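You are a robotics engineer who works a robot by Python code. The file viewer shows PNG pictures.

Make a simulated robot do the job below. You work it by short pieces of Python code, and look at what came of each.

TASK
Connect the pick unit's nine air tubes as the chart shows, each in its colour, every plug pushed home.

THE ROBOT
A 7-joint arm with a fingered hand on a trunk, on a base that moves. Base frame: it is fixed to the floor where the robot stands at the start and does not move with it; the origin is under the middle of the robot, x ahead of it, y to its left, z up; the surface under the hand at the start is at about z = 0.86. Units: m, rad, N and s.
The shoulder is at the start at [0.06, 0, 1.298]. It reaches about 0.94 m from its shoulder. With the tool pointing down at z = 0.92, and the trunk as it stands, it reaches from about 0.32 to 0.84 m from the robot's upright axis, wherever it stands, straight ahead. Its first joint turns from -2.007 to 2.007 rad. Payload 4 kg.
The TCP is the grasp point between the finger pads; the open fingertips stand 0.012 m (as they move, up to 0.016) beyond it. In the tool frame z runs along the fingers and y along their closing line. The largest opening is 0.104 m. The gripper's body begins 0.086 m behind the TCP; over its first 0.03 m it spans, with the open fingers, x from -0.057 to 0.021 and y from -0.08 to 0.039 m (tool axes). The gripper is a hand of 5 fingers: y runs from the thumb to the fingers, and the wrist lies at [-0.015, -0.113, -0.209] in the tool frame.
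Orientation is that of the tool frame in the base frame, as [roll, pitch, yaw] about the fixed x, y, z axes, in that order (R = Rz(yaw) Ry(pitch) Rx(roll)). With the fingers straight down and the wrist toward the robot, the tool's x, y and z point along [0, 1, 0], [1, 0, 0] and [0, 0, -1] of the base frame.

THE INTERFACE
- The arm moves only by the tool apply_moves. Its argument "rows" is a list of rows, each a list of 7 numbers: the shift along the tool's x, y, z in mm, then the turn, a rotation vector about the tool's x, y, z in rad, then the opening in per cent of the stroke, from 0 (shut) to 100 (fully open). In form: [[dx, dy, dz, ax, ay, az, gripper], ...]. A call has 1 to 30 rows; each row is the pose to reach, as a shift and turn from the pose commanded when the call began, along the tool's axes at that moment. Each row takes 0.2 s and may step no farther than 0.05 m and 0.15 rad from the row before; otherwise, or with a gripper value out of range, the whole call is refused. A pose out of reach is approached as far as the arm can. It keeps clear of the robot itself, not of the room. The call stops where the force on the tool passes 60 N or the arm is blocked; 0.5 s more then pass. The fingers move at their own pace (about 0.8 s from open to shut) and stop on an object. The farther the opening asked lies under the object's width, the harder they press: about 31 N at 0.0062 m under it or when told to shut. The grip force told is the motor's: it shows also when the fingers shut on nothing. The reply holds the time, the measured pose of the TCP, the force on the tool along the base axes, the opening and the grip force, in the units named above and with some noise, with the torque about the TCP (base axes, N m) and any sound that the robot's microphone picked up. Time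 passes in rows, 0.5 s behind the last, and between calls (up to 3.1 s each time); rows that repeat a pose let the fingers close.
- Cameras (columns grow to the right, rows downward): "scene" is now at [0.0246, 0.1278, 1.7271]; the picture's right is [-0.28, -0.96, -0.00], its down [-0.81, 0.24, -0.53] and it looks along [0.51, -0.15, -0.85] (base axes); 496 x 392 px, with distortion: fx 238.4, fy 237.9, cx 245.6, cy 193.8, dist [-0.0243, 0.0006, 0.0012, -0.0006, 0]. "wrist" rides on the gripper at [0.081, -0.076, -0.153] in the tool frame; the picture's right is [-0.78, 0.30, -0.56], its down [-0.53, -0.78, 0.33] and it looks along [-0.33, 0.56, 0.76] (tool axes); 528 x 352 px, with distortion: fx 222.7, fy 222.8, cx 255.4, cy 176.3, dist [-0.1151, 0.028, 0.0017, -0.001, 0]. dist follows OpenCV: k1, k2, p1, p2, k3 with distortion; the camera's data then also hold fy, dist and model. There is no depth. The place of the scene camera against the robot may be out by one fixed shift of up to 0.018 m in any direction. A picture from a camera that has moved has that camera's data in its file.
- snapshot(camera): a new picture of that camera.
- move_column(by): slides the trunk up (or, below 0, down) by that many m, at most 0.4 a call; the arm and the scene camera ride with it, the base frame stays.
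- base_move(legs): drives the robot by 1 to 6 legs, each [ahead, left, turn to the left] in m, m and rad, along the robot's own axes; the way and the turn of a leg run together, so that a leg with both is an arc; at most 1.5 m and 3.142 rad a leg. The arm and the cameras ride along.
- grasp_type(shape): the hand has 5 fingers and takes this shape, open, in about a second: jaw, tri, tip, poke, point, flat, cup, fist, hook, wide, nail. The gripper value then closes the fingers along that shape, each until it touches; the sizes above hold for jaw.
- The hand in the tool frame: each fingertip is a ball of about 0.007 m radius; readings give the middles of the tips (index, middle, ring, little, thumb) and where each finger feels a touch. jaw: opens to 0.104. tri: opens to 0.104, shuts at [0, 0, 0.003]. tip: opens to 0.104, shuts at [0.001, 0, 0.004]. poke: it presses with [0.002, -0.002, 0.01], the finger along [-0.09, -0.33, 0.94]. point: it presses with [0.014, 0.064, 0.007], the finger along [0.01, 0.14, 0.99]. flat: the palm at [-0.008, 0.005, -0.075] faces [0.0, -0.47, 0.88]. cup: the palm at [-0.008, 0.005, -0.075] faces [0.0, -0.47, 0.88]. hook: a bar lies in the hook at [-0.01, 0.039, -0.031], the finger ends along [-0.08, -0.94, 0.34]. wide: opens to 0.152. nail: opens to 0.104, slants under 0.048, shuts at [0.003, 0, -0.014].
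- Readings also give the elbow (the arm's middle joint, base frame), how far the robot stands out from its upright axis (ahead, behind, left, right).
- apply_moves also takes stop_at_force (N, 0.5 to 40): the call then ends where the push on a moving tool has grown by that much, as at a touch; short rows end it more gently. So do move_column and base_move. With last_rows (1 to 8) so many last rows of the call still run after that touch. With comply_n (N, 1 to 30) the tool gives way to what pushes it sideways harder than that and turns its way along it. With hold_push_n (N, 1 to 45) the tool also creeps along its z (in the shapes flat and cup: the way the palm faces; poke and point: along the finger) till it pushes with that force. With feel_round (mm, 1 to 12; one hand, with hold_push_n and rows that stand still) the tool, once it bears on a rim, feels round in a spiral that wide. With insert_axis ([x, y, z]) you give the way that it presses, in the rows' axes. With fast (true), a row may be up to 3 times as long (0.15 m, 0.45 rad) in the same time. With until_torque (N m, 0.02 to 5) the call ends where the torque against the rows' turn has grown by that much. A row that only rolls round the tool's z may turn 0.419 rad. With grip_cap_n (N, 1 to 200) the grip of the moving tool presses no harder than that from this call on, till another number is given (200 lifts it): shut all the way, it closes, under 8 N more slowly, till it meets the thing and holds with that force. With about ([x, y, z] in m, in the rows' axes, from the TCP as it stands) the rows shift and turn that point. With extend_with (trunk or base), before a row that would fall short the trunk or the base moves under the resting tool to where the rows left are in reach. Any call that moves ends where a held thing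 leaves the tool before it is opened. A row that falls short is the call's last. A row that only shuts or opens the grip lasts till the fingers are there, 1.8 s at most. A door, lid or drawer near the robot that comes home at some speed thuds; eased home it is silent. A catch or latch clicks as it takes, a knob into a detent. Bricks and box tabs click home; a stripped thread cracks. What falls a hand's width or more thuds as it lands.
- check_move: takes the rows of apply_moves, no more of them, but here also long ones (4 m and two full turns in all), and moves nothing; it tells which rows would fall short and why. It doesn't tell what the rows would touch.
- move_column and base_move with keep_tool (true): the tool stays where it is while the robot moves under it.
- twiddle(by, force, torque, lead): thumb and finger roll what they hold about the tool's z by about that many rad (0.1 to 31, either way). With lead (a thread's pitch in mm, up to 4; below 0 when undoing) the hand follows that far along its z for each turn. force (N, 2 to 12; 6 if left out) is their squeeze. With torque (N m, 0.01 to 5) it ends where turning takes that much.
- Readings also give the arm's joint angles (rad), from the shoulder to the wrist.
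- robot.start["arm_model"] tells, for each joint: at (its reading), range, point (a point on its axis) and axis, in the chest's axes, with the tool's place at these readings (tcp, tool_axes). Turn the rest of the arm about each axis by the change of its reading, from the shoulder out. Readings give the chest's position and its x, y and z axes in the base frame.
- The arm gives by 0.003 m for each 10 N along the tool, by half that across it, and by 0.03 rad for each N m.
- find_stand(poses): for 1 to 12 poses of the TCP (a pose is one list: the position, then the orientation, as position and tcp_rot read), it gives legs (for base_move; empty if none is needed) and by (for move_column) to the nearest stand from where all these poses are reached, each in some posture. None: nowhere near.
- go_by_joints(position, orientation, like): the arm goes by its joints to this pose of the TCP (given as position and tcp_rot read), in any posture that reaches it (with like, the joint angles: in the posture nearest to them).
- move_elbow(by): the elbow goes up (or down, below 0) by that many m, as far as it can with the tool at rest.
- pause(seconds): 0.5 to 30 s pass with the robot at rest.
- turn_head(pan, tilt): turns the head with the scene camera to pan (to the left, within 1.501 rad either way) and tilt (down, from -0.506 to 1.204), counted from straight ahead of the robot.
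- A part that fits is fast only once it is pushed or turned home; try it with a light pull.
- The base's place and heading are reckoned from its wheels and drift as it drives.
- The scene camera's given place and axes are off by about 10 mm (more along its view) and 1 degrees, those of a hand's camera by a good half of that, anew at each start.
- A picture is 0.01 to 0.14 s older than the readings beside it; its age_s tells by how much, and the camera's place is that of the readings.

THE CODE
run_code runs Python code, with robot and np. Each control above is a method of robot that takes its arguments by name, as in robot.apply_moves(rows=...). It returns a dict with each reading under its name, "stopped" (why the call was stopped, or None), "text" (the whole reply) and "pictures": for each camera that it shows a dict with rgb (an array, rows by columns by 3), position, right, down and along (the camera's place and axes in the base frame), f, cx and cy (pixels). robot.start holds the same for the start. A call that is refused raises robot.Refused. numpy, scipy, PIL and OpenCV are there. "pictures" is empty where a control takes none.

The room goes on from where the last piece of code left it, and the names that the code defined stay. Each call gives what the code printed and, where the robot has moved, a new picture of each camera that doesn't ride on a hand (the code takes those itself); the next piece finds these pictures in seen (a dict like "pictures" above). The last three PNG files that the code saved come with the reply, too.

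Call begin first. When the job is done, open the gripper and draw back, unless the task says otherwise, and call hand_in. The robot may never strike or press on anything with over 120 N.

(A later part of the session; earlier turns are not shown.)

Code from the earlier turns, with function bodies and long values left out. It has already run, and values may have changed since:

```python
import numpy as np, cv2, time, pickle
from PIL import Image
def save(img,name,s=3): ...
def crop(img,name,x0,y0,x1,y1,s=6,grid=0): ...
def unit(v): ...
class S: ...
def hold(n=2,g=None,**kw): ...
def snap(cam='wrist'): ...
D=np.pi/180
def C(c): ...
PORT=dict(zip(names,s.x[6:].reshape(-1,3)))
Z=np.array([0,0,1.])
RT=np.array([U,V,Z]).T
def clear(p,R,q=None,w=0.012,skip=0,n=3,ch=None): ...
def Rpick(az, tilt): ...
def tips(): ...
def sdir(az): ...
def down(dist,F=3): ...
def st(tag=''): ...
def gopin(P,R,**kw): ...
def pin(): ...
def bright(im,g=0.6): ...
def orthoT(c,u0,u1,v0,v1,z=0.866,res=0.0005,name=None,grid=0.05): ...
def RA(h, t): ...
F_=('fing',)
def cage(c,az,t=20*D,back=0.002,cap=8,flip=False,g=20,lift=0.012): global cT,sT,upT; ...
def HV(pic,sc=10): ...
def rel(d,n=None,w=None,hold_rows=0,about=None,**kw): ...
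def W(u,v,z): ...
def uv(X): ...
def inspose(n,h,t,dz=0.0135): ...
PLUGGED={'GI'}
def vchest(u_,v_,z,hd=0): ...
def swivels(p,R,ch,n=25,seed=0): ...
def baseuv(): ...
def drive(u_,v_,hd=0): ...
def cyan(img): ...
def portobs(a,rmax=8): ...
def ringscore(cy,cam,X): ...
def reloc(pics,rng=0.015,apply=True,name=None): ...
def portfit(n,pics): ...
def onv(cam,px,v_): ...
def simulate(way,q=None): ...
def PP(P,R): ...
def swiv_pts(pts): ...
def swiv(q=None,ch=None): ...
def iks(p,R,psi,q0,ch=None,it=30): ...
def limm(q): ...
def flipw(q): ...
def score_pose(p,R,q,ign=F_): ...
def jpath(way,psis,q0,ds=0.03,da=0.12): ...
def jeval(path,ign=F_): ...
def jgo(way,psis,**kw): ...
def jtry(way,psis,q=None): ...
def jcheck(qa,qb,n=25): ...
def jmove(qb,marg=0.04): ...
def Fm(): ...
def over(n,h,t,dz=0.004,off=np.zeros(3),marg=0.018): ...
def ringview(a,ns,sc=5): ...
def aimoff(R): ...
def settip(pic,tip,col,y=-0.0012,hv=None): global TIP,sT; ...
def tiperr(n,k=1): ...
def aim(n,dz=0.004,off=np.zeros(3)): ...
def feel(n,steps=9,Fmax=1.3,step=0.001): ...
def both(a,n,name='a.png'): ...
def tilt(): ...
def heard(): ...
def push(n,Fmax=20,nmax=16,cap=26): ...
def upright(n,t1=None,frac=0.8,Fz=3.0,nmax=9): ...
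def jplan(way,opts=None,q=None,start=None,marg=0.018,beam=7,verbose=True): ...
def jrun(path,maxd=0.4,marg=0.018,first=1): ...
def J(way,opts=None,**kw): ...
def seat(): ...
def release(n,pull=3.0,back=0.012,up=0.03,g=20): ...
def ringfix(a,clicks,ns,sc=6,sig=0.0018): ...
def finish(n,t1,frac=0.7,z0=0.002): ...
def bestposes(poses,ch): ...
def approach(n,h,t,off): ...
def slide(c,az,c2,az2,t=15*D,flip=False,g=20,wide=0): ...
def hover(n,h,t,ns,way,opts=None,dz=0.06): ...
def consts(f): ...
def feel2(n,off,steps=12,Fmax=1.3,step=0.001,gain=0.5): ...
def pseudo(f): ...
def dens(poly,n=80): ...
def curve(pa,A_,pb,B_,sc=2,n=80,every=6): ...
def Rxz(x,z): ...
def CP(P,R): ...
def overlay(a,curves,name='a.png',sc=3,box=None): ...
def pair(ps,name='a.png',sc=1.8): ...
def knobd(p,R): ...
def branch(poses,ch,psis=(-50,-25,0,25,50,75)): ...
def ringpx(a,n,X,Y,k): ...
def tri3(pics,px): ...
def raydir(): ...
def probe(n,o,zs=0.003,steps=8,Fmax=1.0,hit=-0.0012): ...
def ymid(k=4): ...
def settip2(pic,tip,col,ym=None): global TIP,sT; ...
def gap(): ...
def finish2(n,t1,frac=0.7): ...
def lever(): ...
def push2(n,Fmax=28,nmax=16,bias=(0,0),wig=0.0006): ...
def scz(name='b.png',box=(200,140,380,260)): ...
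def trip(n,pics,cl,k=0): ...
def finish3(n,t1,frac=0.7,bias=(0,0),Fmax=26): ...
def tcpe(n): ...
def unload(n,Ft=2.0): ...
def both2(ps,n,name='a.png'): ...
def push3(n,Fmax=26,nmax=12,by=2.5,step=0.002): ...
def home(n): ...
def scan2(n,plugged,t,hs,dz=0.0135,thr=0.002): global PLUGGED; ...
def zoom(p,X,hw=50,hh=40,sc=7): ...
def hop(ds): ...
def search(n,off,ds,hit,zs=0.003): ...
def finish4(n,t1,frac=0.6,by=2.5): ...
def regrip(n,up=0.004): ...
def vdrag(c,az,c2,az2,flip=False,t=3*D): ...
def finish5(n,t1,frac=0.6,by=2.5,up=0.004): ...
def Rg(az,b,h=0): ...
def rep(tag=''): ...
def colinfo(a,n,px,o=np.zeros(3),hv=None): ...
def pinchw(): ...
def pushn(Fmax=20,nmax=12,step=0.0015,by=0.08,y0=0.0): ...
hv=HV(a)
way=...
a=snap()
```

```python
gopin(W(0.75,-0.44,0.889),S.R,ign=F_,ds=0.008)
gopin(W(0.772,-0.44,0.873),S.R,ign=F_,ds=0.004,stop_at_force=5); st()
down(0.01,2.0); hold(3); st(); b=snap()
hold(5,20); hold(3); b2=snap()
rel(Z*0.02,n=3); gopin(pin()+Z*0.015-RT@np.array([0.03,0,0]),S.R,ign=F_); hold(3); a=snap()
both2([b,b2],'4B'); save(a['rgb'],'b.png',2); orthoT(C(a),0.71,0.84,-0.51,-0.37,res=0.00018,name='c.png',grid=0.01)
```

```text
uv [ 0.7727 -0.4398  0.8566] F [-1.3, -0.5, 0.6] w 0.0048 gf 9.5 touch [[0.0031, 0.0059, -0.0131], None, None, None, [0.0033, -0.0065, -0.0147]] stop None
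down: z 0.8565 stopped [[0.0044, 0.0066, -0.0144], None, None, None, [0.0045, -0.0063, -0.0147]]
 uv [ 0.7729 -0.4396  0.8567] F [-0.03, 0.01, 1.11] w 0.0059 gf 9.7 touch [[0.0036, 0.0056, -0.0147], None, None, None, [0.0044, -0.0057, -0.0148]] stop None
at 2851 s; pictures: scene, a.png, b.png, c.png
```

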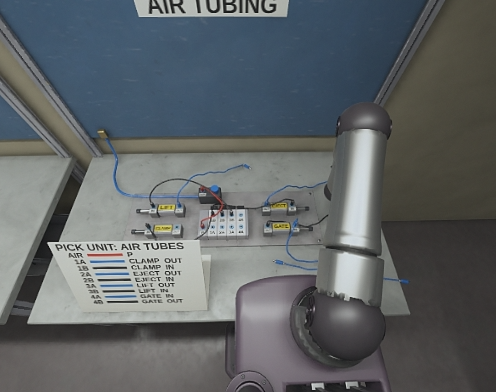

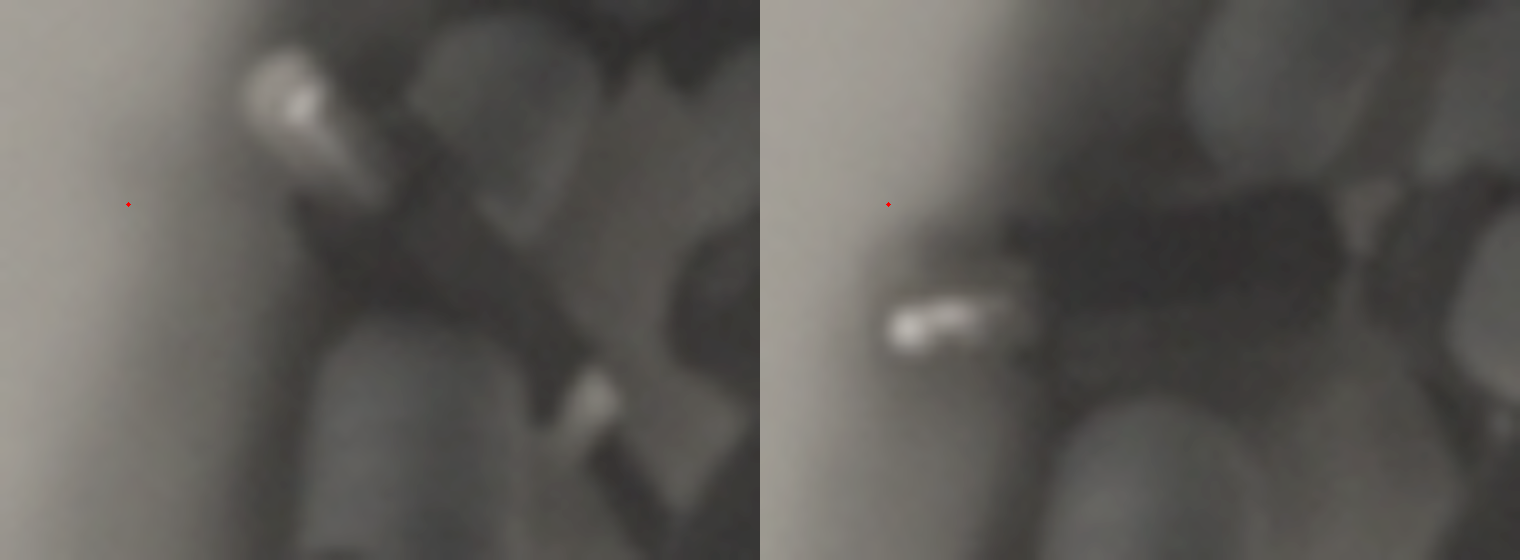

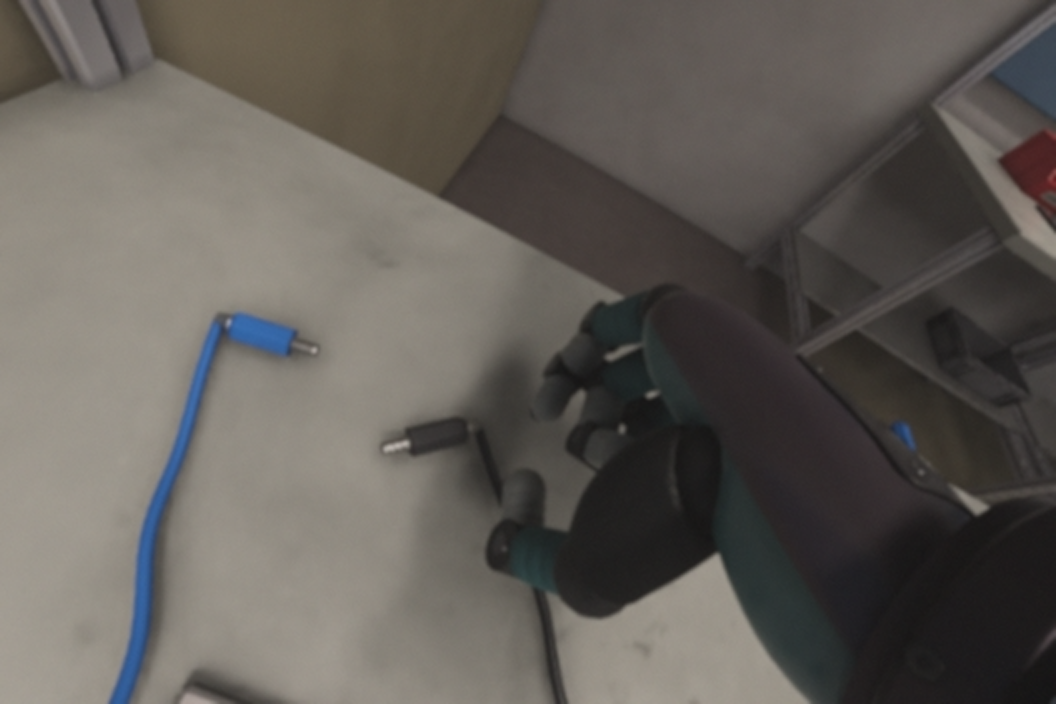

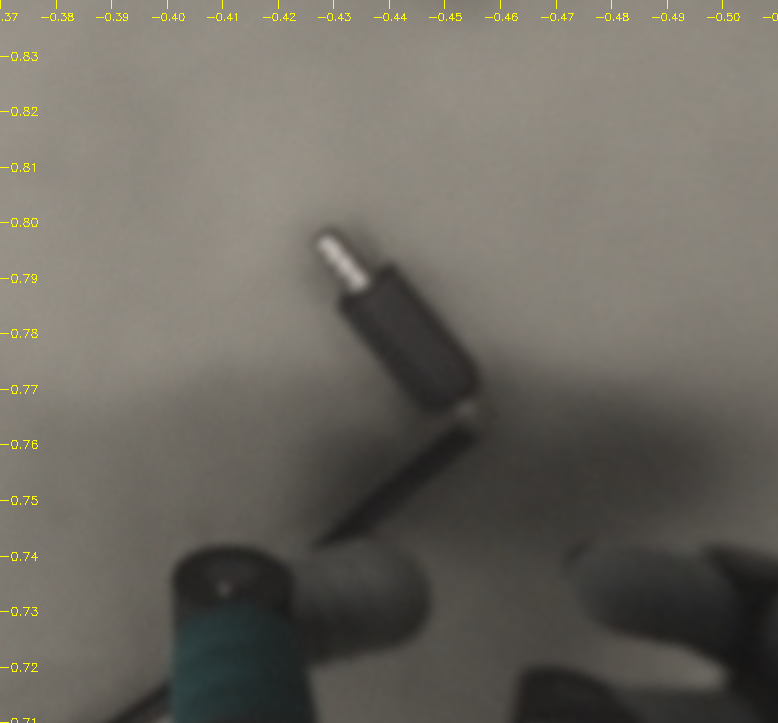

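```python
c=W(0.778,-0.4435,0.866); az=37*D; R=Rpick(az,14*D)
J([PP(c+Z*0.05-sdir(az)*0.025,R)],[(-20,-10,0,10)])
gopin(c+Z*0.035-sdir(az)*0.025,R,ign=F_); hold(3); a=snap(); print(S.q,swiv()/D)
orthoT(C(a),0.72,0.83,-0.50,-0.38,res=0.00015,name='c.png',grid=0.01)
```

```text
plan psi [-10.  10.] clr (0.1018, 'self', '', 4) lim 0.99 q1 [ 0.71  1.25  0.16  1.63  0.21 -0.43  0.06]
[ 0.717  1.292  0.171  1.611  0.185 -0.452  0.072] 10.858109602505928
at 2856 s; pictures: scene, c.png
```

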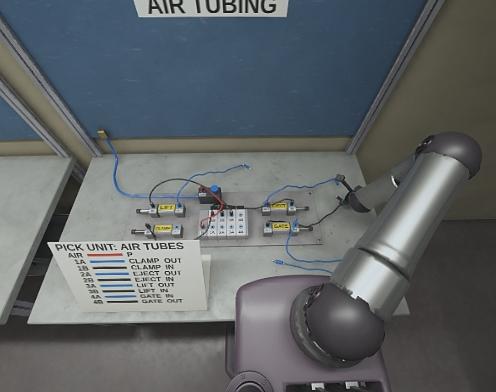

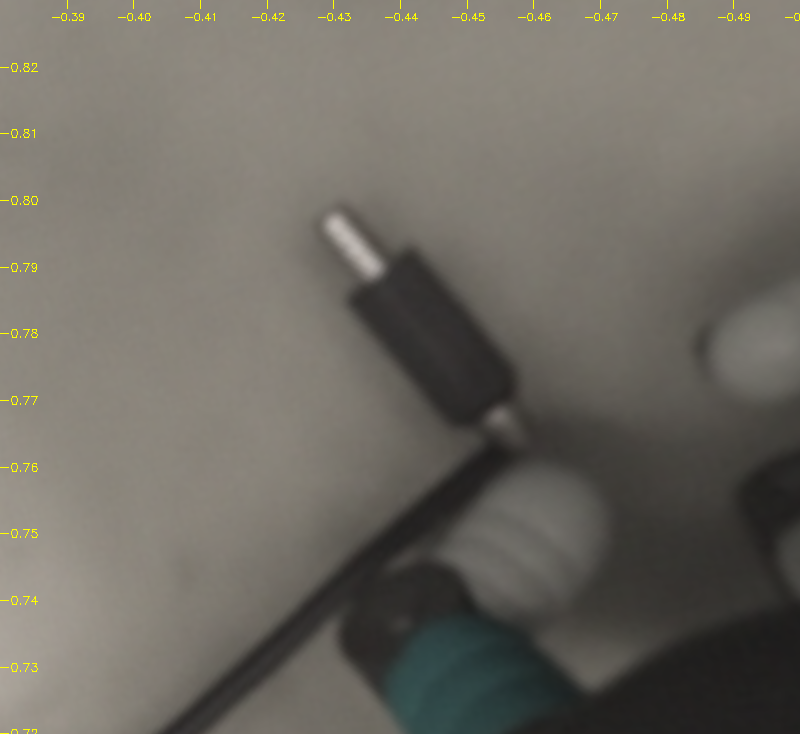

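```python
c=W(0.7785,-0.445,0.866)
cage(c,39*D,t=14*D,back=0.004); seat(); tips()
hold(1,0,grip_cap_n=22); gopin(pin()+Z*0.04+RT@np.array([-0.006,0.006,0]),S.R,ign=F_,ds=0.012); hold(8); st(); tips(); print(S.q,swiv()/D)
a=snap(); save(a['rgb'],'a.png',2); Image.fromarray(bright(HV(a).im)).save('b.png')
```

```text
down: z 0.8534 stopped [None, None, None, None, [-0.0024, -0.0197, -0.0078]]
  pin z 0.8676945401502962 [None, None, None, None, [-0.0013, -0.0199, -0.0081]]
shut uv [ 0.775  -0.4511  0.8527] F [0.03, -0.26, 3.12] w 0.0101 gf 5.3 touch [[0.0013, 0.0081, -0.0122], None, None, None, [0.0033, -0.0081, -0.0128]] stop None
up uv [ 0.7749 -0.4504  0.8616] F [-0.03, -0.02, -0.05] w 0.0092 gf 3.5 touch [[0.0019, 0.006, -0.012], None, None, None, [0.0034, -0.0077, -0.0124]] stop None
seated uv [ 0.7749 -0.4504  0.8616] F [-0.13, -0.14, -0.17] w 0.0077 gf 7.2 touch [[0.0035, 0.0048, -0.0122], None, None, None, [0.0028, -0.0078, -0.0124]] stop None
  tips [0.0043, 0.0104, -0.0138] [0.0031, -0.013, -0.0145]
 uv [ 0.77   -0.444   0.9021] F [0.04, -0.05, -0.12] w 0.0071 gf 9.7 touch [[0.0027, 0.0059, -0.012], None, None, None, [0.0027, -0.0081, -0.0124]] stop None
  tips [0.0023, 0.0101, -0.0126] [0.0016, -0.0138, -0.0157]
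[ 0.681  1.246  0.166  1.632  0.199 -0.426  0.07 ] 10.189379428741654
at 2874 s; pictures: scene, a.png, b.png
```

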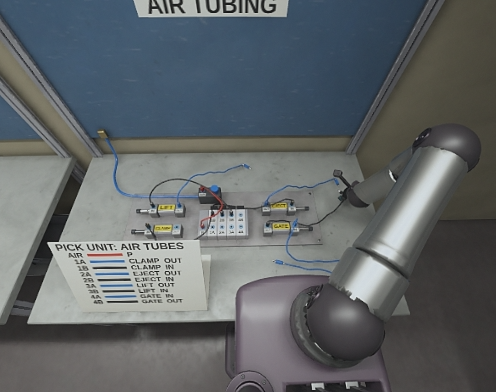

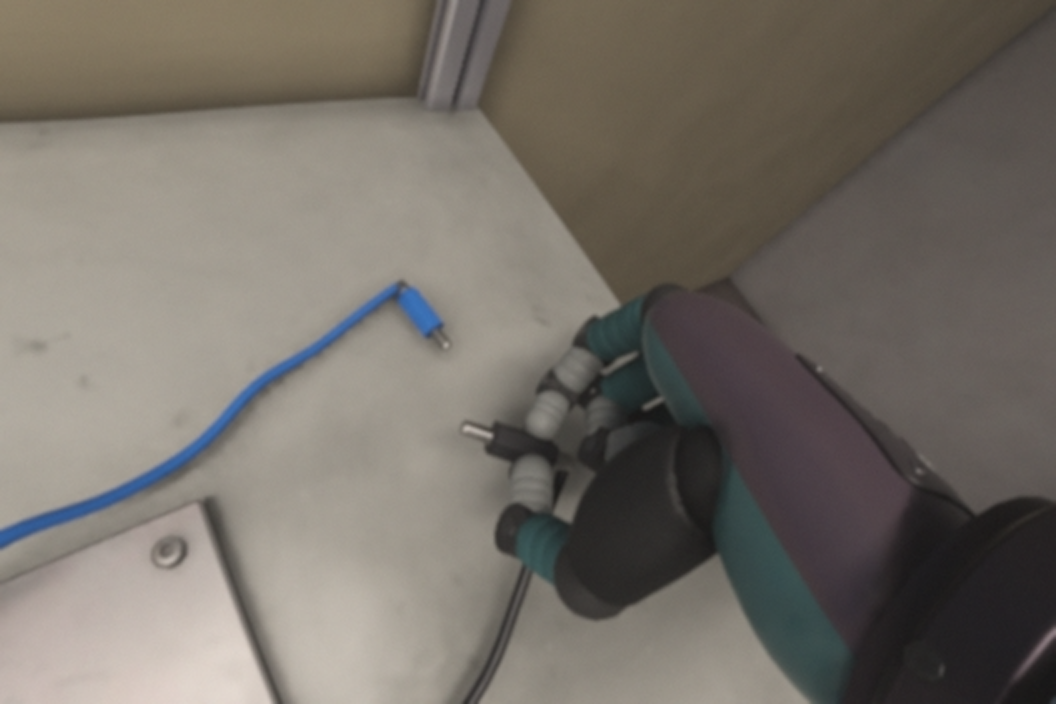

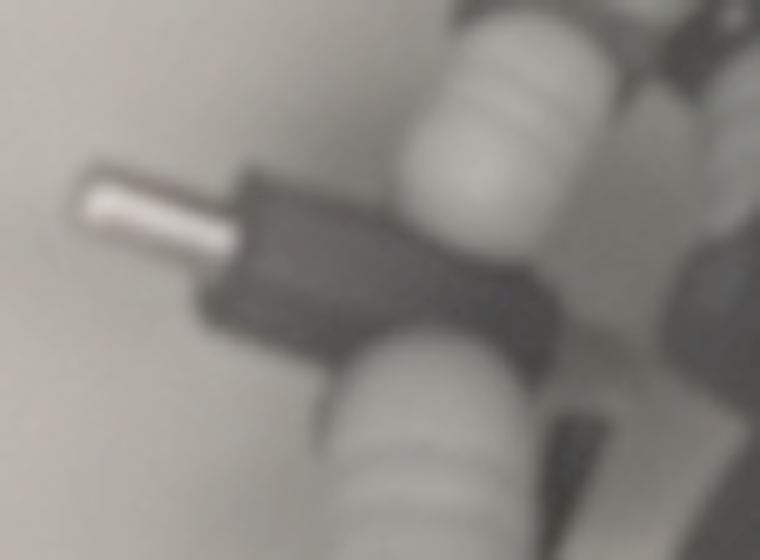

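```python
settip2(a,(75,195),(630,385))
def gs(): 
    t=S.r.get('touch'); print('  grip',t and (t[0],t[4]),round(gap(),4),S.r['grip_force'])
ims=[]
for wp,op in [(PP(W(0.76,-0.42,0.99),Rpick(45*D,14*D)),(0,10)),(PP(W(0.74,-0.39,1.09),Rg(70,10,20)),(-10,0,10))]:
    J([wp],[op]); hold(4); gs(); ims.append(snap())
Image.fromarray(np.hstack([bright(HV(p).im) for p in ims])).save('b.png'); save(ims[-1]['rgb'],'a.png',2)
```

```text
ym -0.0019 TIP [ 0.0277 -0.0015  0.0027] theta 60.0 len 0.0447 axis z -0.0116
plan psi [10. 10.] clr (0.1139, 'self', '', 0) lim 0.85 q1 [ 0.69  1.03  0.19  1.8   0.13 -0.36  0.07]
  grip ([0.0023, 0.0049, -0.0094], [0.0043, -0.0083, -0.0119]) 0.021 9.9
plan psi [11. 10.] clr (0.146, 'self', '', 0) lim 0.65 q1 [ 0.79  0.74  0.26  2.   -0.42 -0.34  0.17]
  grip ([0.0027, 0.0043, -0.0103], [0.0046, -0.0067, -0.0103]) 0.0213 10.0
at 2882 s; pictures: scene, b.png, a.png
```

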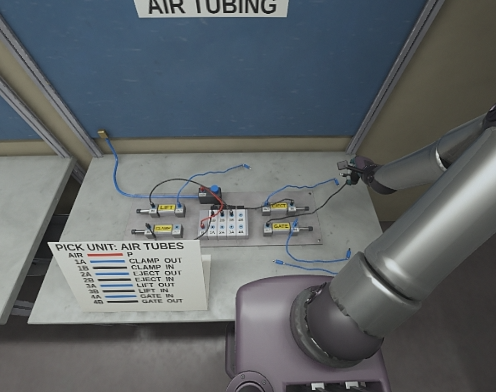

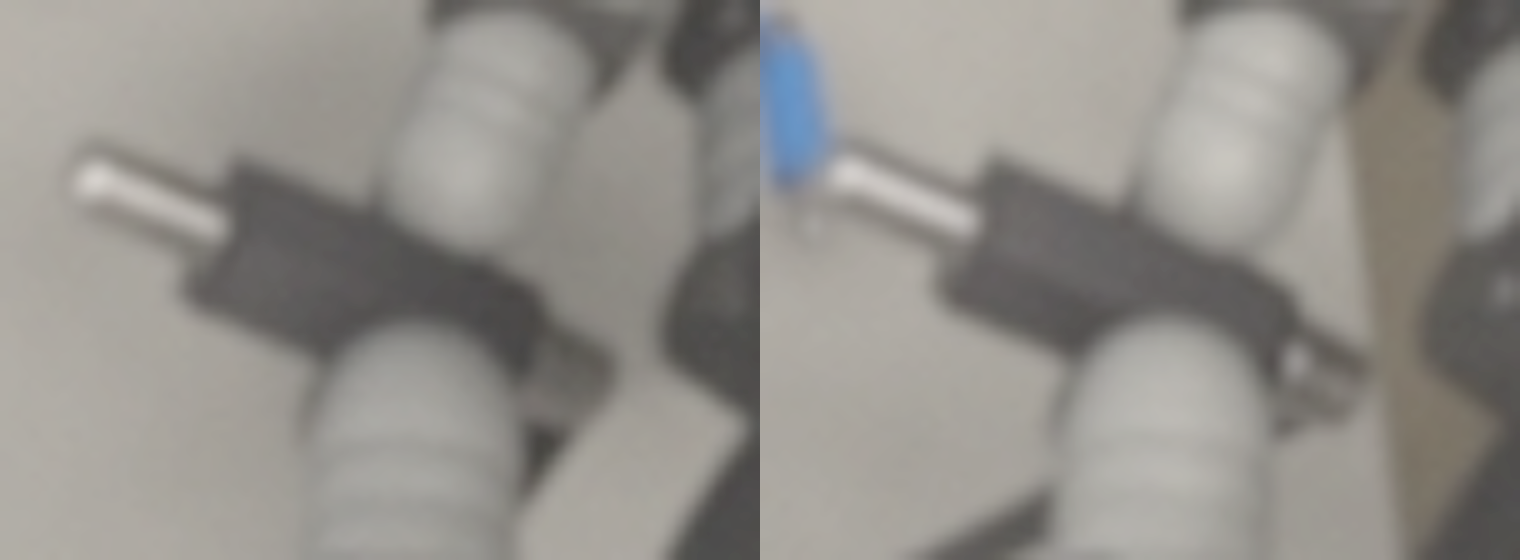

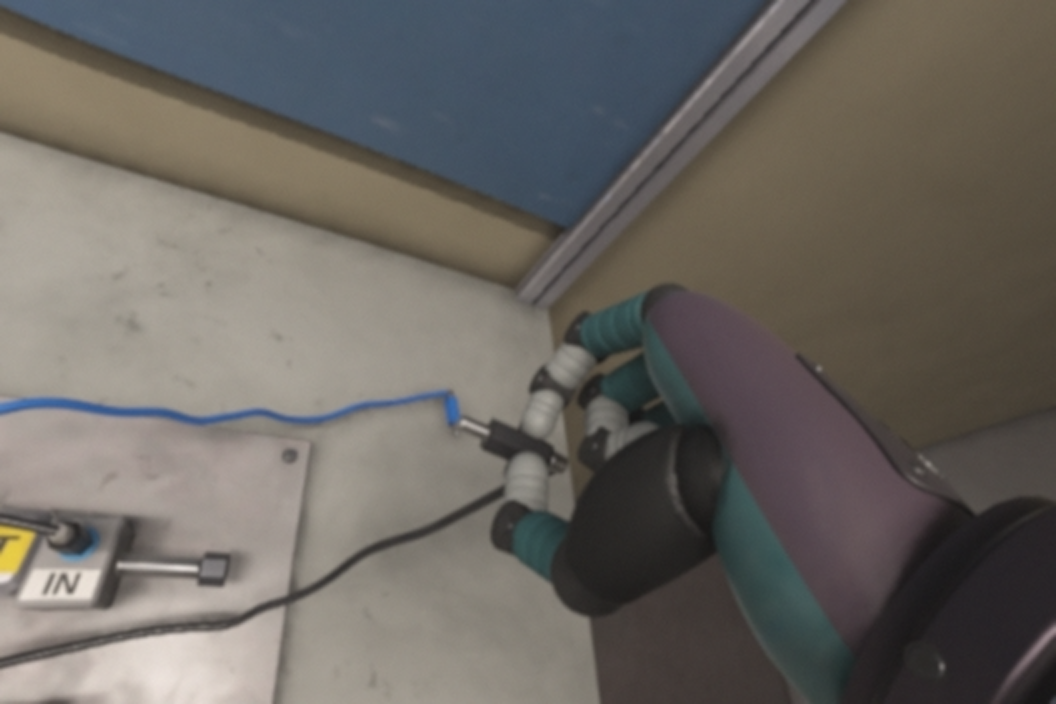

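```python
way=[PP(W(0.75,-0.30,1.20),Rg(120,18,0)),PP(W(0.80,-0.20,1.22),Rg(165,32,5)),PP(W(0.83,-0.14,1.20),RA(15*D,48*D))]
for p,R in way: print(np.linalg.norm(p-(PORT['GO']+Z*0.036)).round(3))
J(way,[(-20,-10,0),(-20,-10,0),(-10,0,10)]); hold(3); gs(); b=snap()
drive(0.14,-0.135)
J([PP(W(0.83,-0.10,1.17),RA(22*D,48*D))],[(-10,0,10)])
drive(0.06,-0.10); hold(3); gs(); print(uv(S.p))
a=snap(); pair([b,a]); scz(box=(200,110,400,250))
```

```text
0.327
0.324
0.318
plan psi [11.  0.  0. 10.] clr (0.1639, 'self', '', 0) lim 0.61 q1 [ 0.44  0.69  0.28  1.71 -1.96 -0.87 -0.11]
  grip ([0.0017, 0.0041, -0.0096], [0.0031, -0.0076, -0.0106]) 0.0217 10.0
base (array([ 0.1424, -0.1325]), np.float64(-0.009478958137801058)) None
plan psi [ 8. 10.] clr (0.1469, 'self', '', 2) lim 0.74 q1 [ 0.34  0.96  0.22  1.28 -2.12 -1.02  0.03]
base (array([ 0.0646, -0.0979]), np.float64(-0.007478958137801056)) None
  grip ([-0.0004, 0.0046, -0.0097], [0.0032, -0.0082, -0.011]) 0.021 9.9
[ 0.7624 -0.0614  1.1616]
at 2899 s; pictures: scene, a.png, b.png
```

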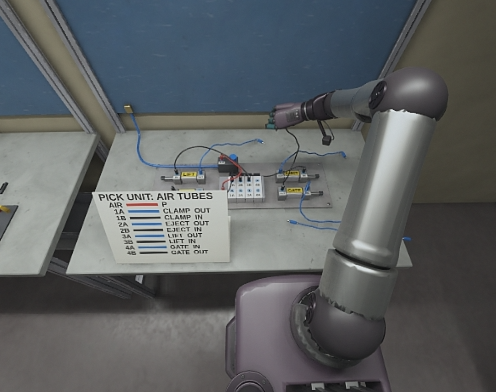

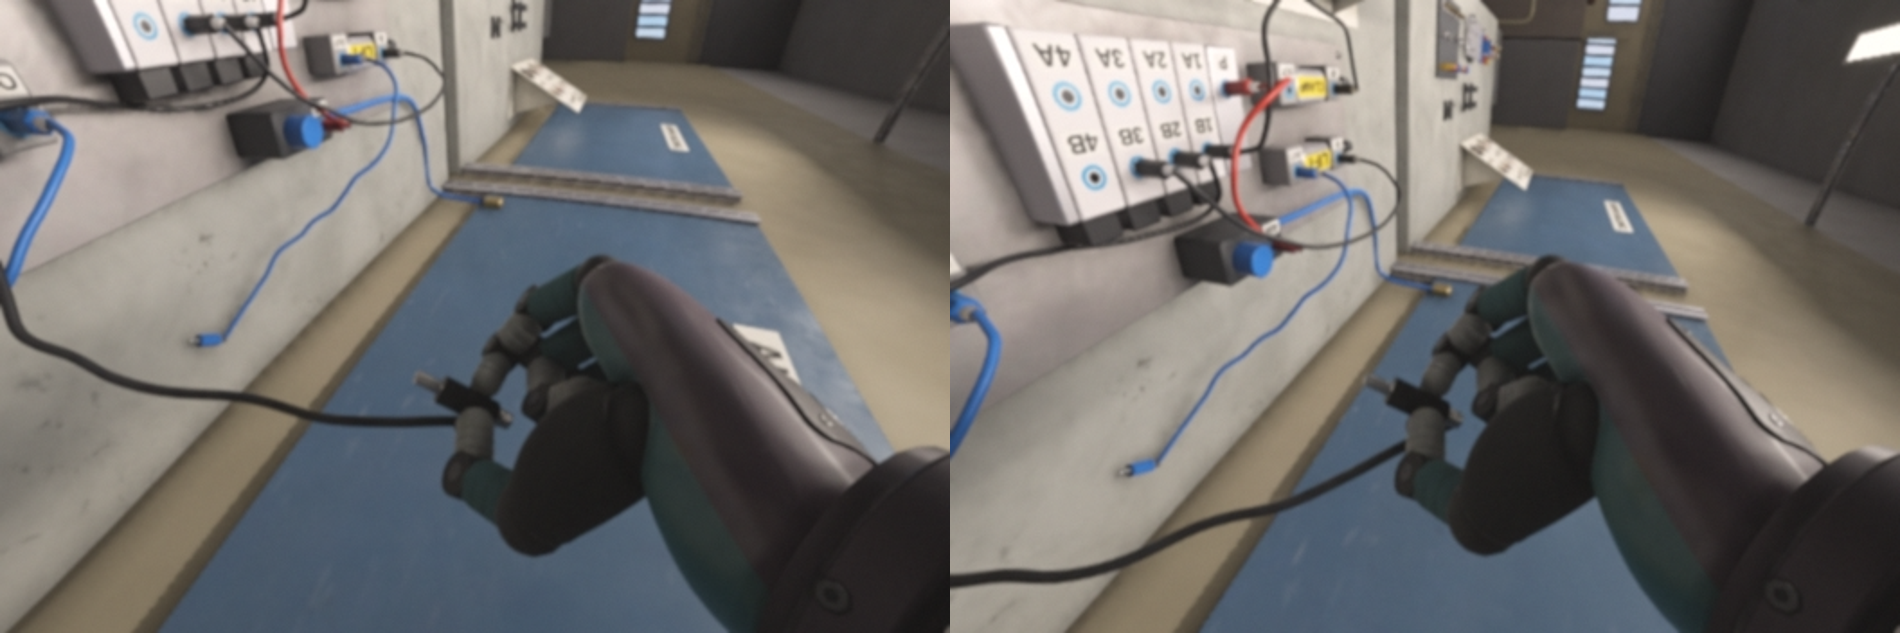

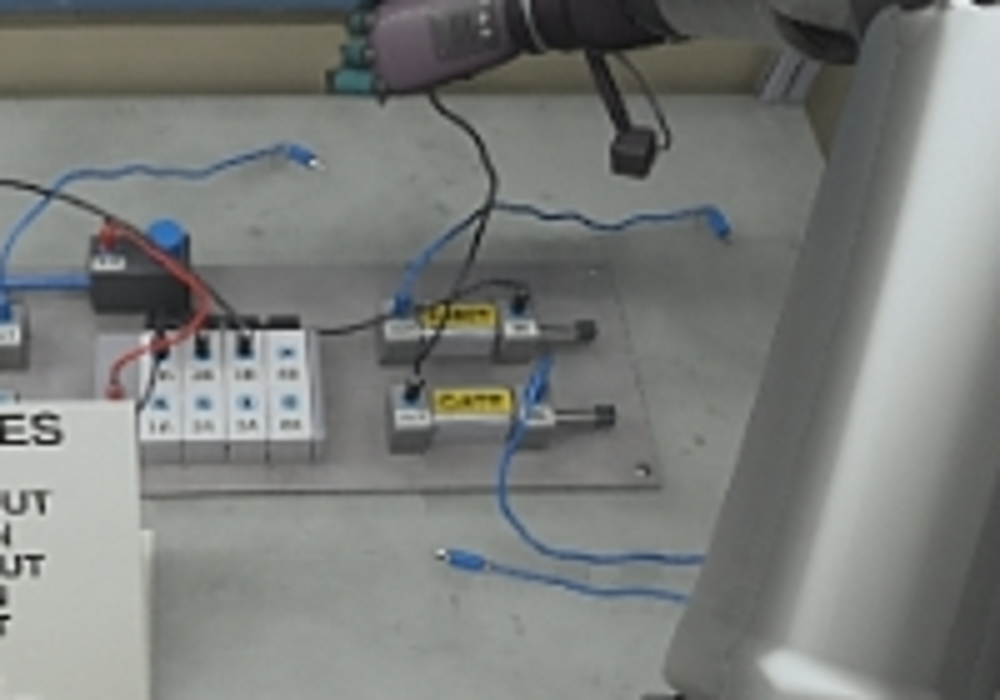

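```python
n='4B'
J([PP(W(0.83,0.07,1.17),RA(22*D,48*D))],[(0,10)]); hold(2); b=snap(); s0=robot.snapshot(camera='scene')['pictures']['scene']
J([PP(W(0.80,0.05,1.10),RA(22*D,48*D)),PP(W(0.71,0.0,1.11),RA(22*D,48*D))],[(0,10),(0,10)]); hold(3); v0=snap(); gs()
pair([b,v0]); crop(s0['rgb'],'c.png',200,90,400,230,s=4); scz(box=(200,110,400,250))
```

```text
plan psi [ 7. 10.] clr (0.1259, 'self', '', 4) lim 0.72 q1 [ 0.05  1.13  0.19  0.93 -2.14 -0.92  0.3 ]
plan psi [ 8. 10.  0.] clr (0.1202, 'self', '', 2) lim 0.79 q1 [ 0.1   0.96  0.    1.5  -1.76 -0.97 -0.24]
  grip ([0.0019, 0.0047, -0.0095], [0.0026, -0.0065, -0.011]) 0.0204 9.4
at 2908 s; pictures: scene, a.png, c.png, b.png
```

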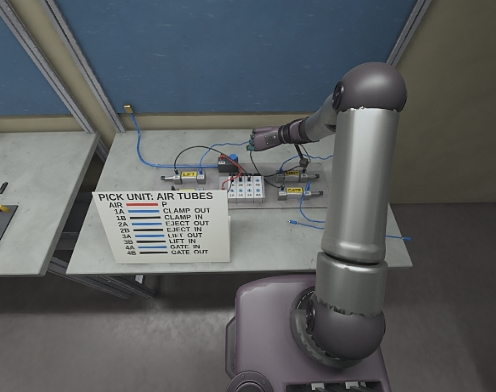

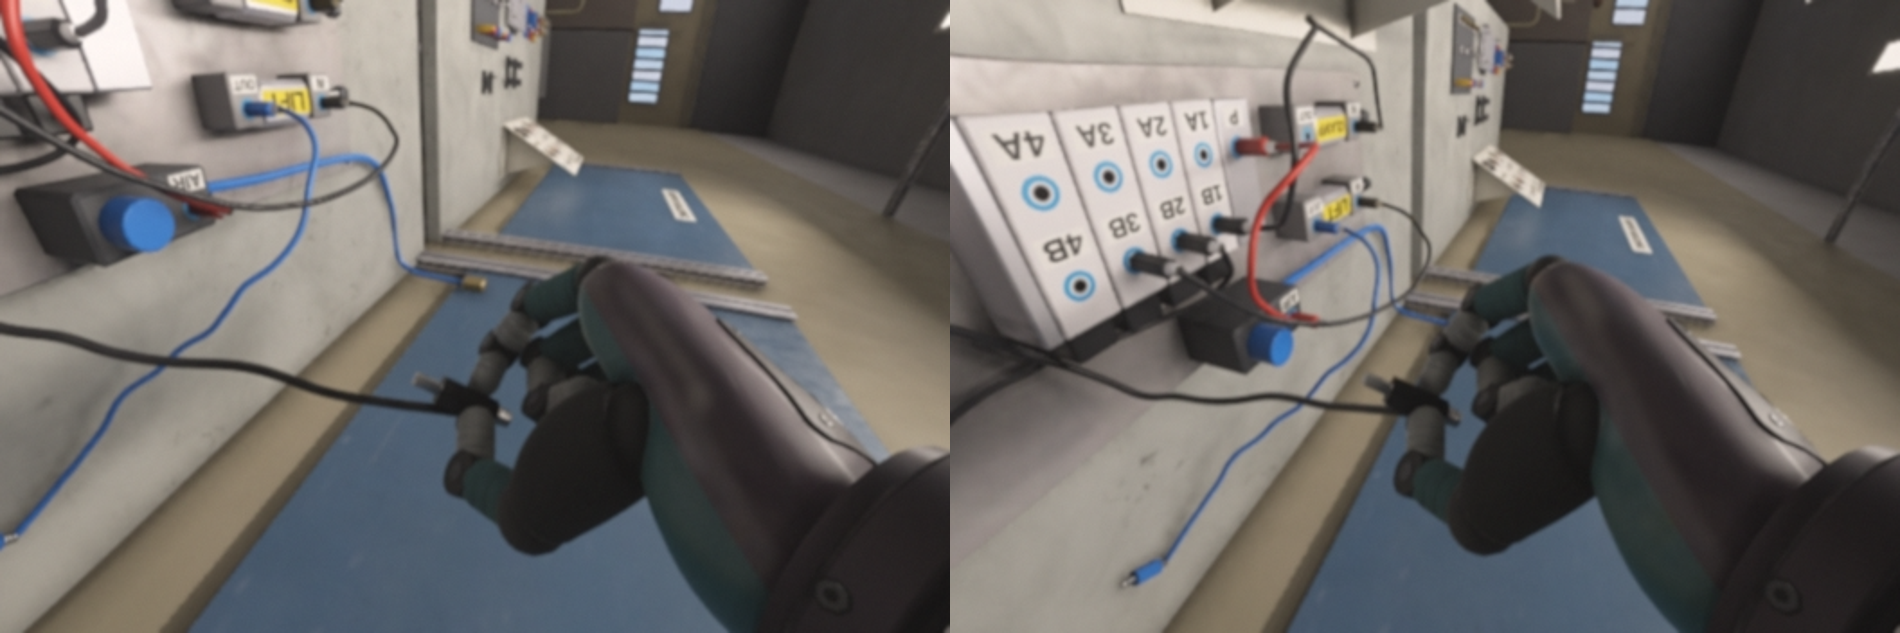

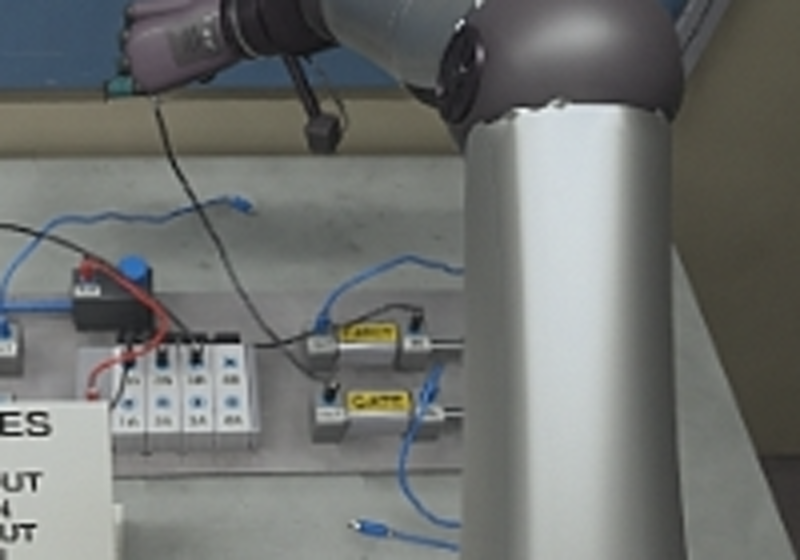

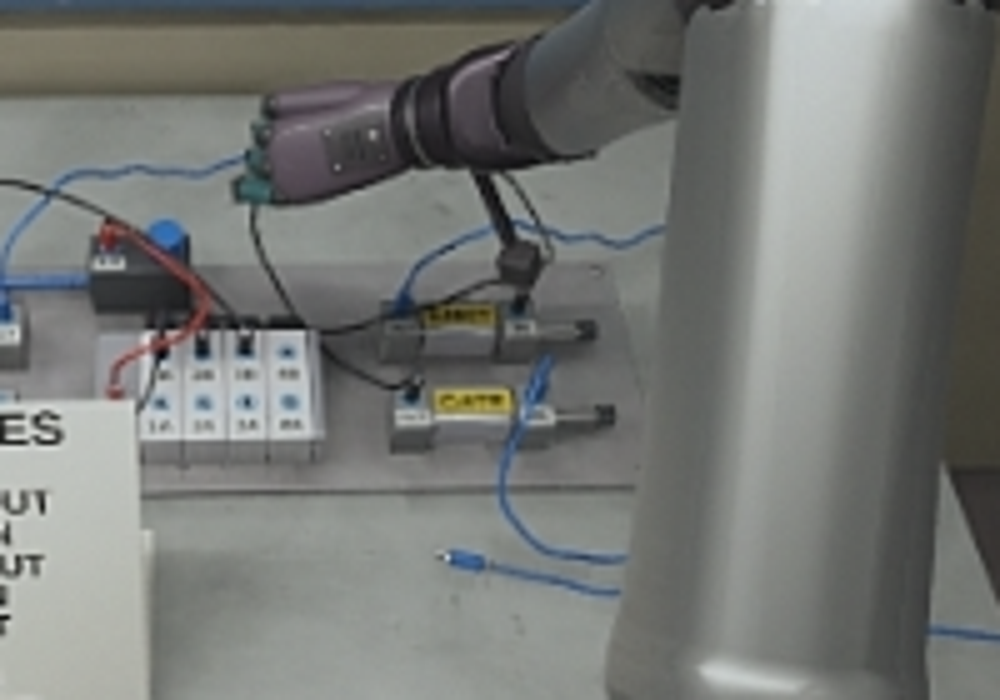

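```python
J([PP(W(0.68,-0.025,1.065),RA(23*D,54*D))],[(0,10,20)]); hold(4); v1=snap(); gs()
reloc([v0,v1]); Image.fromarray(bright(HV(v1).im)).save('b.png')
settip2(v1,(70,165),(605,395))
a=hover(n,23,72,[n],[],[(0,10,20)],dz=0.07)
Image.fromarray(np.hstack([ringview(p,[n],6) for p in (v0,v1,a)])).save('c.png'); both2([v1,a],n,'b.png'); save(a['rgb'],'a.png',2)
```

```text
plan psi [ 0. 10.] clr (0.1349, 'self', '', 1) lim 1.07 q1 [ 0.32  1.05  0.2   1.59 -1.77 -0.91 -0.55]
  grip ([0.0023, 0.0042, -0.009], [0.0035, -0.0065, -0.011]) 0.0204 9.8
reloc mm,mm,deg [-0.5613 -0.8813  0.2621] score 36.6 [['1A', '2A', '3A', '4A', '4B', 'CO'], ['1A', '2A', '3A', '4A', '4B']]
ym -0.0019 TIP [ 0.0305 -0.0016 -0.0016] theta 70.7 len 0.0445 axis z -0.0112
plan psi [8. 0.] clr (0.0592, 'gate', 'h58', 2) lim 0.76 q1 [ 0.18  1.35  0.    1.49 -1.35 -1.25 -1.08]
 uv [ 0.6939 -0.0028  0.9847] F [0.0, -0.07, -0.25] w 0.0057 gf 10.5 touch [[0.0026, 0.0044, -0.0088], None, None, None, [0.0027, -0.0072, -0.011]] stop None
[(0.0348, 'plug3B', 'h2'), (0.0396, 'gate', 'h58'), (0.0496, 'plugGO', 'h19')] 0
at 2916 s; pictures: scene, c.png, b.png, a.png
```

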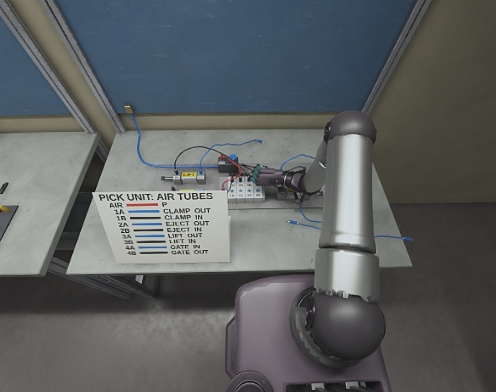

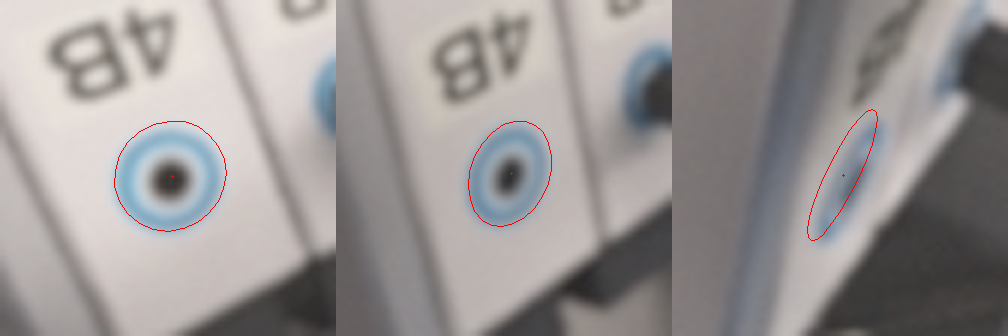

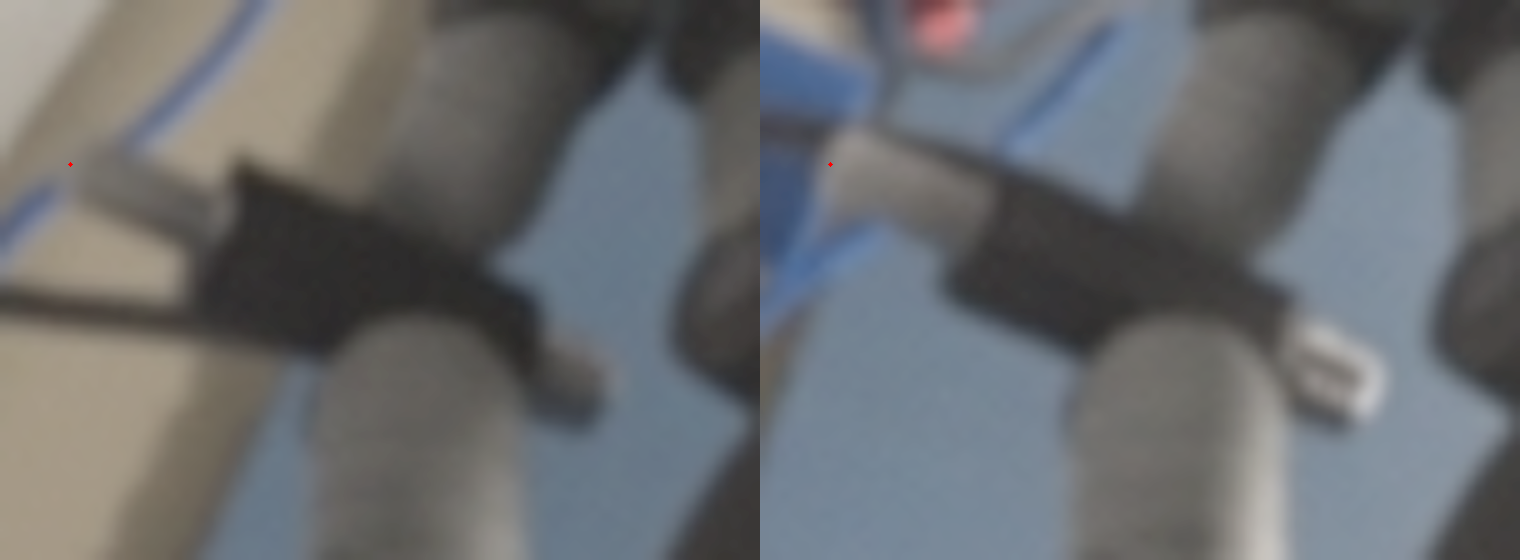

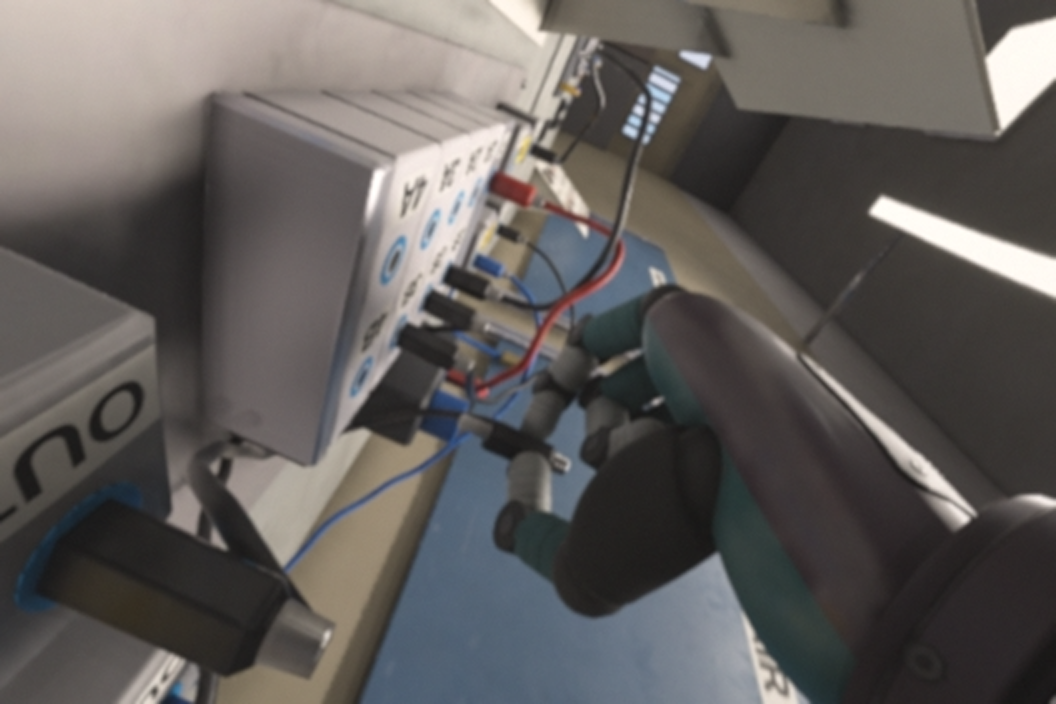

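```python
o3=trip(n,[v0,v1,a],[(170,180),(173,177),(177,181)])
settip2(a,(68,161),(618,390))
print(scan2(n,PLUGGED,70,[18,20,22,24,26,28]))
off=o3*[1,1,0]+raydir()*(-0.001); hit=o3[2]-0.0015
a=approach(n,23,71,off)
yh=unit(S.R[:,1]*[1,1,0]); hh=unit(S.R[:,2]*[1,1,0])
ok,a=probe(n,off,zs=0.005,steps=10,hit=hit); o=off
if not ok: ok,a,o=search(n,off,(-0.002,0.002,-0.004),hit)
print(ok, tiperr(n)[0]@RT*1000, Fm(), gap(), pinchw()); both(a,n)
```

```text
4B off [-0.3 -1.2  1.1] [array([-0.2, -0.2]), array([0.3, 0. ]), array([-0.3,  0.2])]
ym -0.0019 TIP [ 0.0309 -0.0016 -0.002 ] theta 69.1 len 0.0451 axis z -0.0126
18:5plug3B 20:6plug3B 22:7plug3B 24:8plugGO 26:6plugGO 28:4plugGO
[(0.0102, 'plug3B', 'h2'), (0.0263, 'gate', 'h58'), (0.0271, 'plugGO', 'h54')]
aim err [ 0.5 -0.4  0.1] F0 [-0.44  0.19 -0.09]
  feel cmd 4.0 [ 1.1 -0.3  4.9] F [0.1 0.2 0. ] gf 11.6 w 0.0057
  feel cmd 3.0 [0.9 0.2 3.1] F [-0.3 -0.  -0. ] gf 11.1 w 0.0057
  feel cmd 2.0 [0.2 0.2 1.1] F [ 0.   0.1 -0. ] gf 10.9 w 0.0057
  feel cmd 1.0 [-1.2 -0.6  0.9] F [-0.2  0.2 -0.1] gf 10.6 w 0.0057
  feel cmd 0.0 [-0.7  0.7 -0.9] F [0.3 0.  0.2] gf 10.5 w 0.0057
  feel cmd -1.0 [ 0.  -1.3 -0.8] F [-0.4  0.7  1.2] gf 10.8 w 0.0046
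True [-0.902  -3.2411 -0.8374] [-0.41  0.69  1.22] 0.021089096708963143 [ 0.9 -0.1 26.2]
at 2929 s; pictures: scene, b.png, a.png
```

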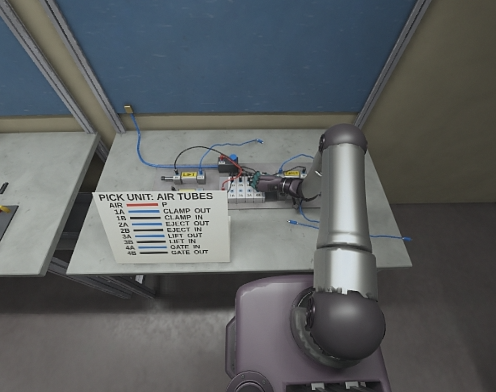

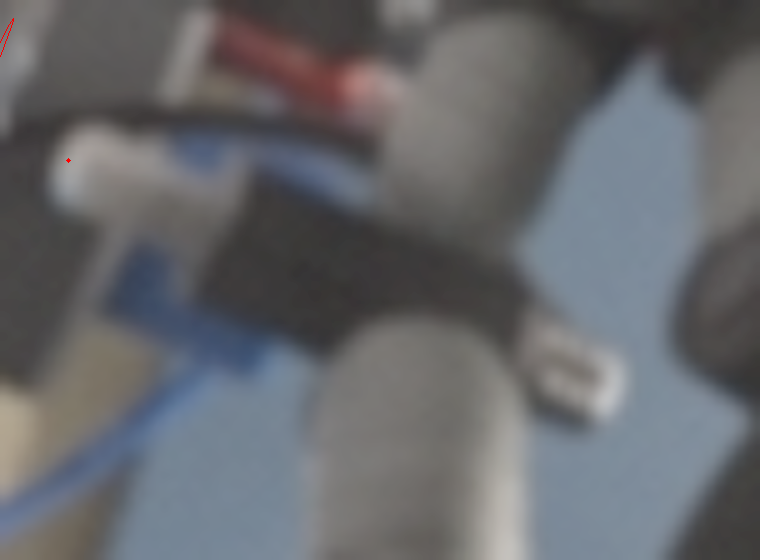

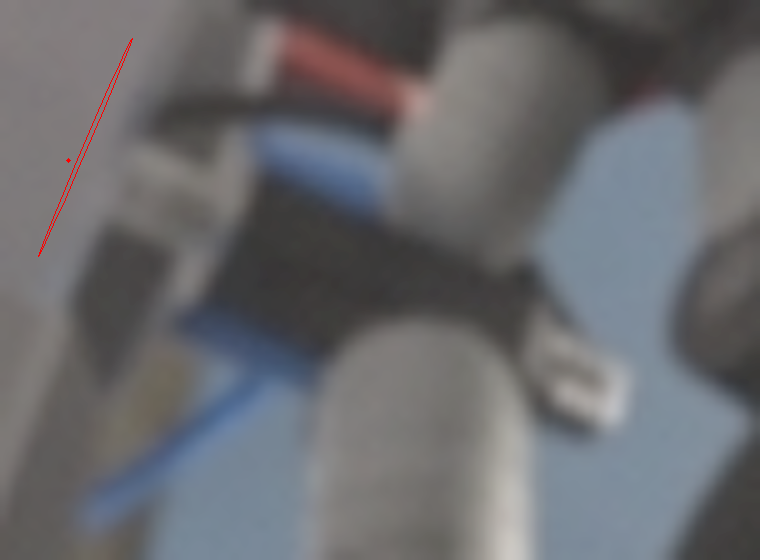

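```python
hold(3,0,grip_cap_n=30); F=rep(); pushn(5,5,0.001,0); print(pinchw())
a=snap()
for px in [(625,395),(530,350),(225,245)]: colinfo(a,n,px,o3)
ok=pushn(20,14); print(ok,clear(S.p,S.R,S.q,n=3)); b=snap(); both2([a,b],n)
```

```text
h 9.9 y -0.2 z 27.9 | Fh -0.8 Fy 0.2 Fz -0.1 [0.0031, 0.0093, -0.0123] [0.0029, -0.012, -0.015] 13.4 []
dn h 10.7 y -0.1 z 27.8 | Fh -0.6 Fy 0.4 Fz 0.2 [0.0031, 0.0093, -0.0123] [0.0029, -0.012, -0.015] 13.8 []
dn h 8.7 y -0.7 z 25.9 | Fh 0.0 Fy 0.5 Fz 3.0 [0.0031, 0.0093, -0.0123] [0.0021, -0.0122, -0.0152] 30.4 []
dn h 9.0 y -0.4 z 25.7 | Fh -0.6 Fy 0.2 Fz 4.4 [0.0038, 0.0087, -0.0132] [0.0021, -0.0122, -0.0152] 30.3 []
dn h 10.6 y 0.4 z 26.8 | Fh -0.5 Fy -0.3 Fz 6.2 [0.0038, 0.0087, -0.0132] [0.0021, -0.0122, -0.0152] 29.9 []
[ 2.9 -0.5 26.9]
height 43.4  lateral(left of ray) -0.2 ray az 47
height 35.1  lateral(left of ray) 0.2 ray az 47
height 10.3  lateral(left of ray) -1.4 ray az 47
dn h 10.2 y 0.5 z 24.7 | Fh -0.5 Fy 0.6 Fz 6.0 [0.0038, 0.0087, -0.0132] [0.0021, -0.0122, -0.0152] 30.4 []
dn h 9.4 y 0.8 z 23.2 | Fh -1.6 Fy 1.6 Fz 7.5 [0.0038, 0.0087, -0.0132] [0.0021, -0.0122, -0.0152] 30.1 []
dn h 9.3 y 0.9 z 23.7 | Fh -1.4 Fy 0.6 Fz 8.3 [0.0038, 0.0087, -0.0132] [0.0011, -0.0122, -0.0147] 29.8 []
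dn h 8.9 y 1.0 z 22.0 | Fh -0.6 Fy 0.8 Fz 10.1 [0.0038, 0.0087, -0.0132] [0.0011, -0.0122, -0.0147] 29.9 []
dn h 8.9 y 1.1 z 21.5 | Fh -1.4 Fy 1.7 Fz 13.5 [0.0038, 0.0087, -0.0132] [0.0, -0.0108, -0.0147] 30.0 []
dn h 8.3 y 1.1 z 21.3 | Fh -1.4 Fy 1.1 Fz 15.7 [0.0038, 0.0087, -0.0132] [0.0, -0.0108, -0.0147] 30.1 []
dn h 8.5 y 1.7 z 20.5 | Fh -1.6 Fy 1.9 Fz 17.6 [0.0038, 0.0087, -0.0132] [0.0, -0.0108, -0.0147] 30.3 []
dn h 8.1 y 1.9 z 20.0 | Fh -1.1 Fy 1.5 Fz 18.6 [0.0038, 0.0087, -0.0132] [-0.0005, -0.0107, -0.0154] 30.0 []
dn h 7.5 y 1.7 z 20.4 | Fh -0.7 Fy 1.8 Fz 19.2 [0.0038, 0.0087, -0.0132] [-0.0005, -0.0107, -0.0154] 30.2 []
dn h 7.7 y 1.6 z 17.7 | Fh -2.0 Fy 1.2 Fz 21.7 [0.0038, 0.0087, -0.0132] [-0.0019, -0.0109, -0.016] 29.8 []
False [(0.0104, 'plate', 'h58'), (0.0104, 'plug3B', 'h2'), (0.0108, 'manif', 'h3')]
at 2940 s; pictures: scene, a.png
```

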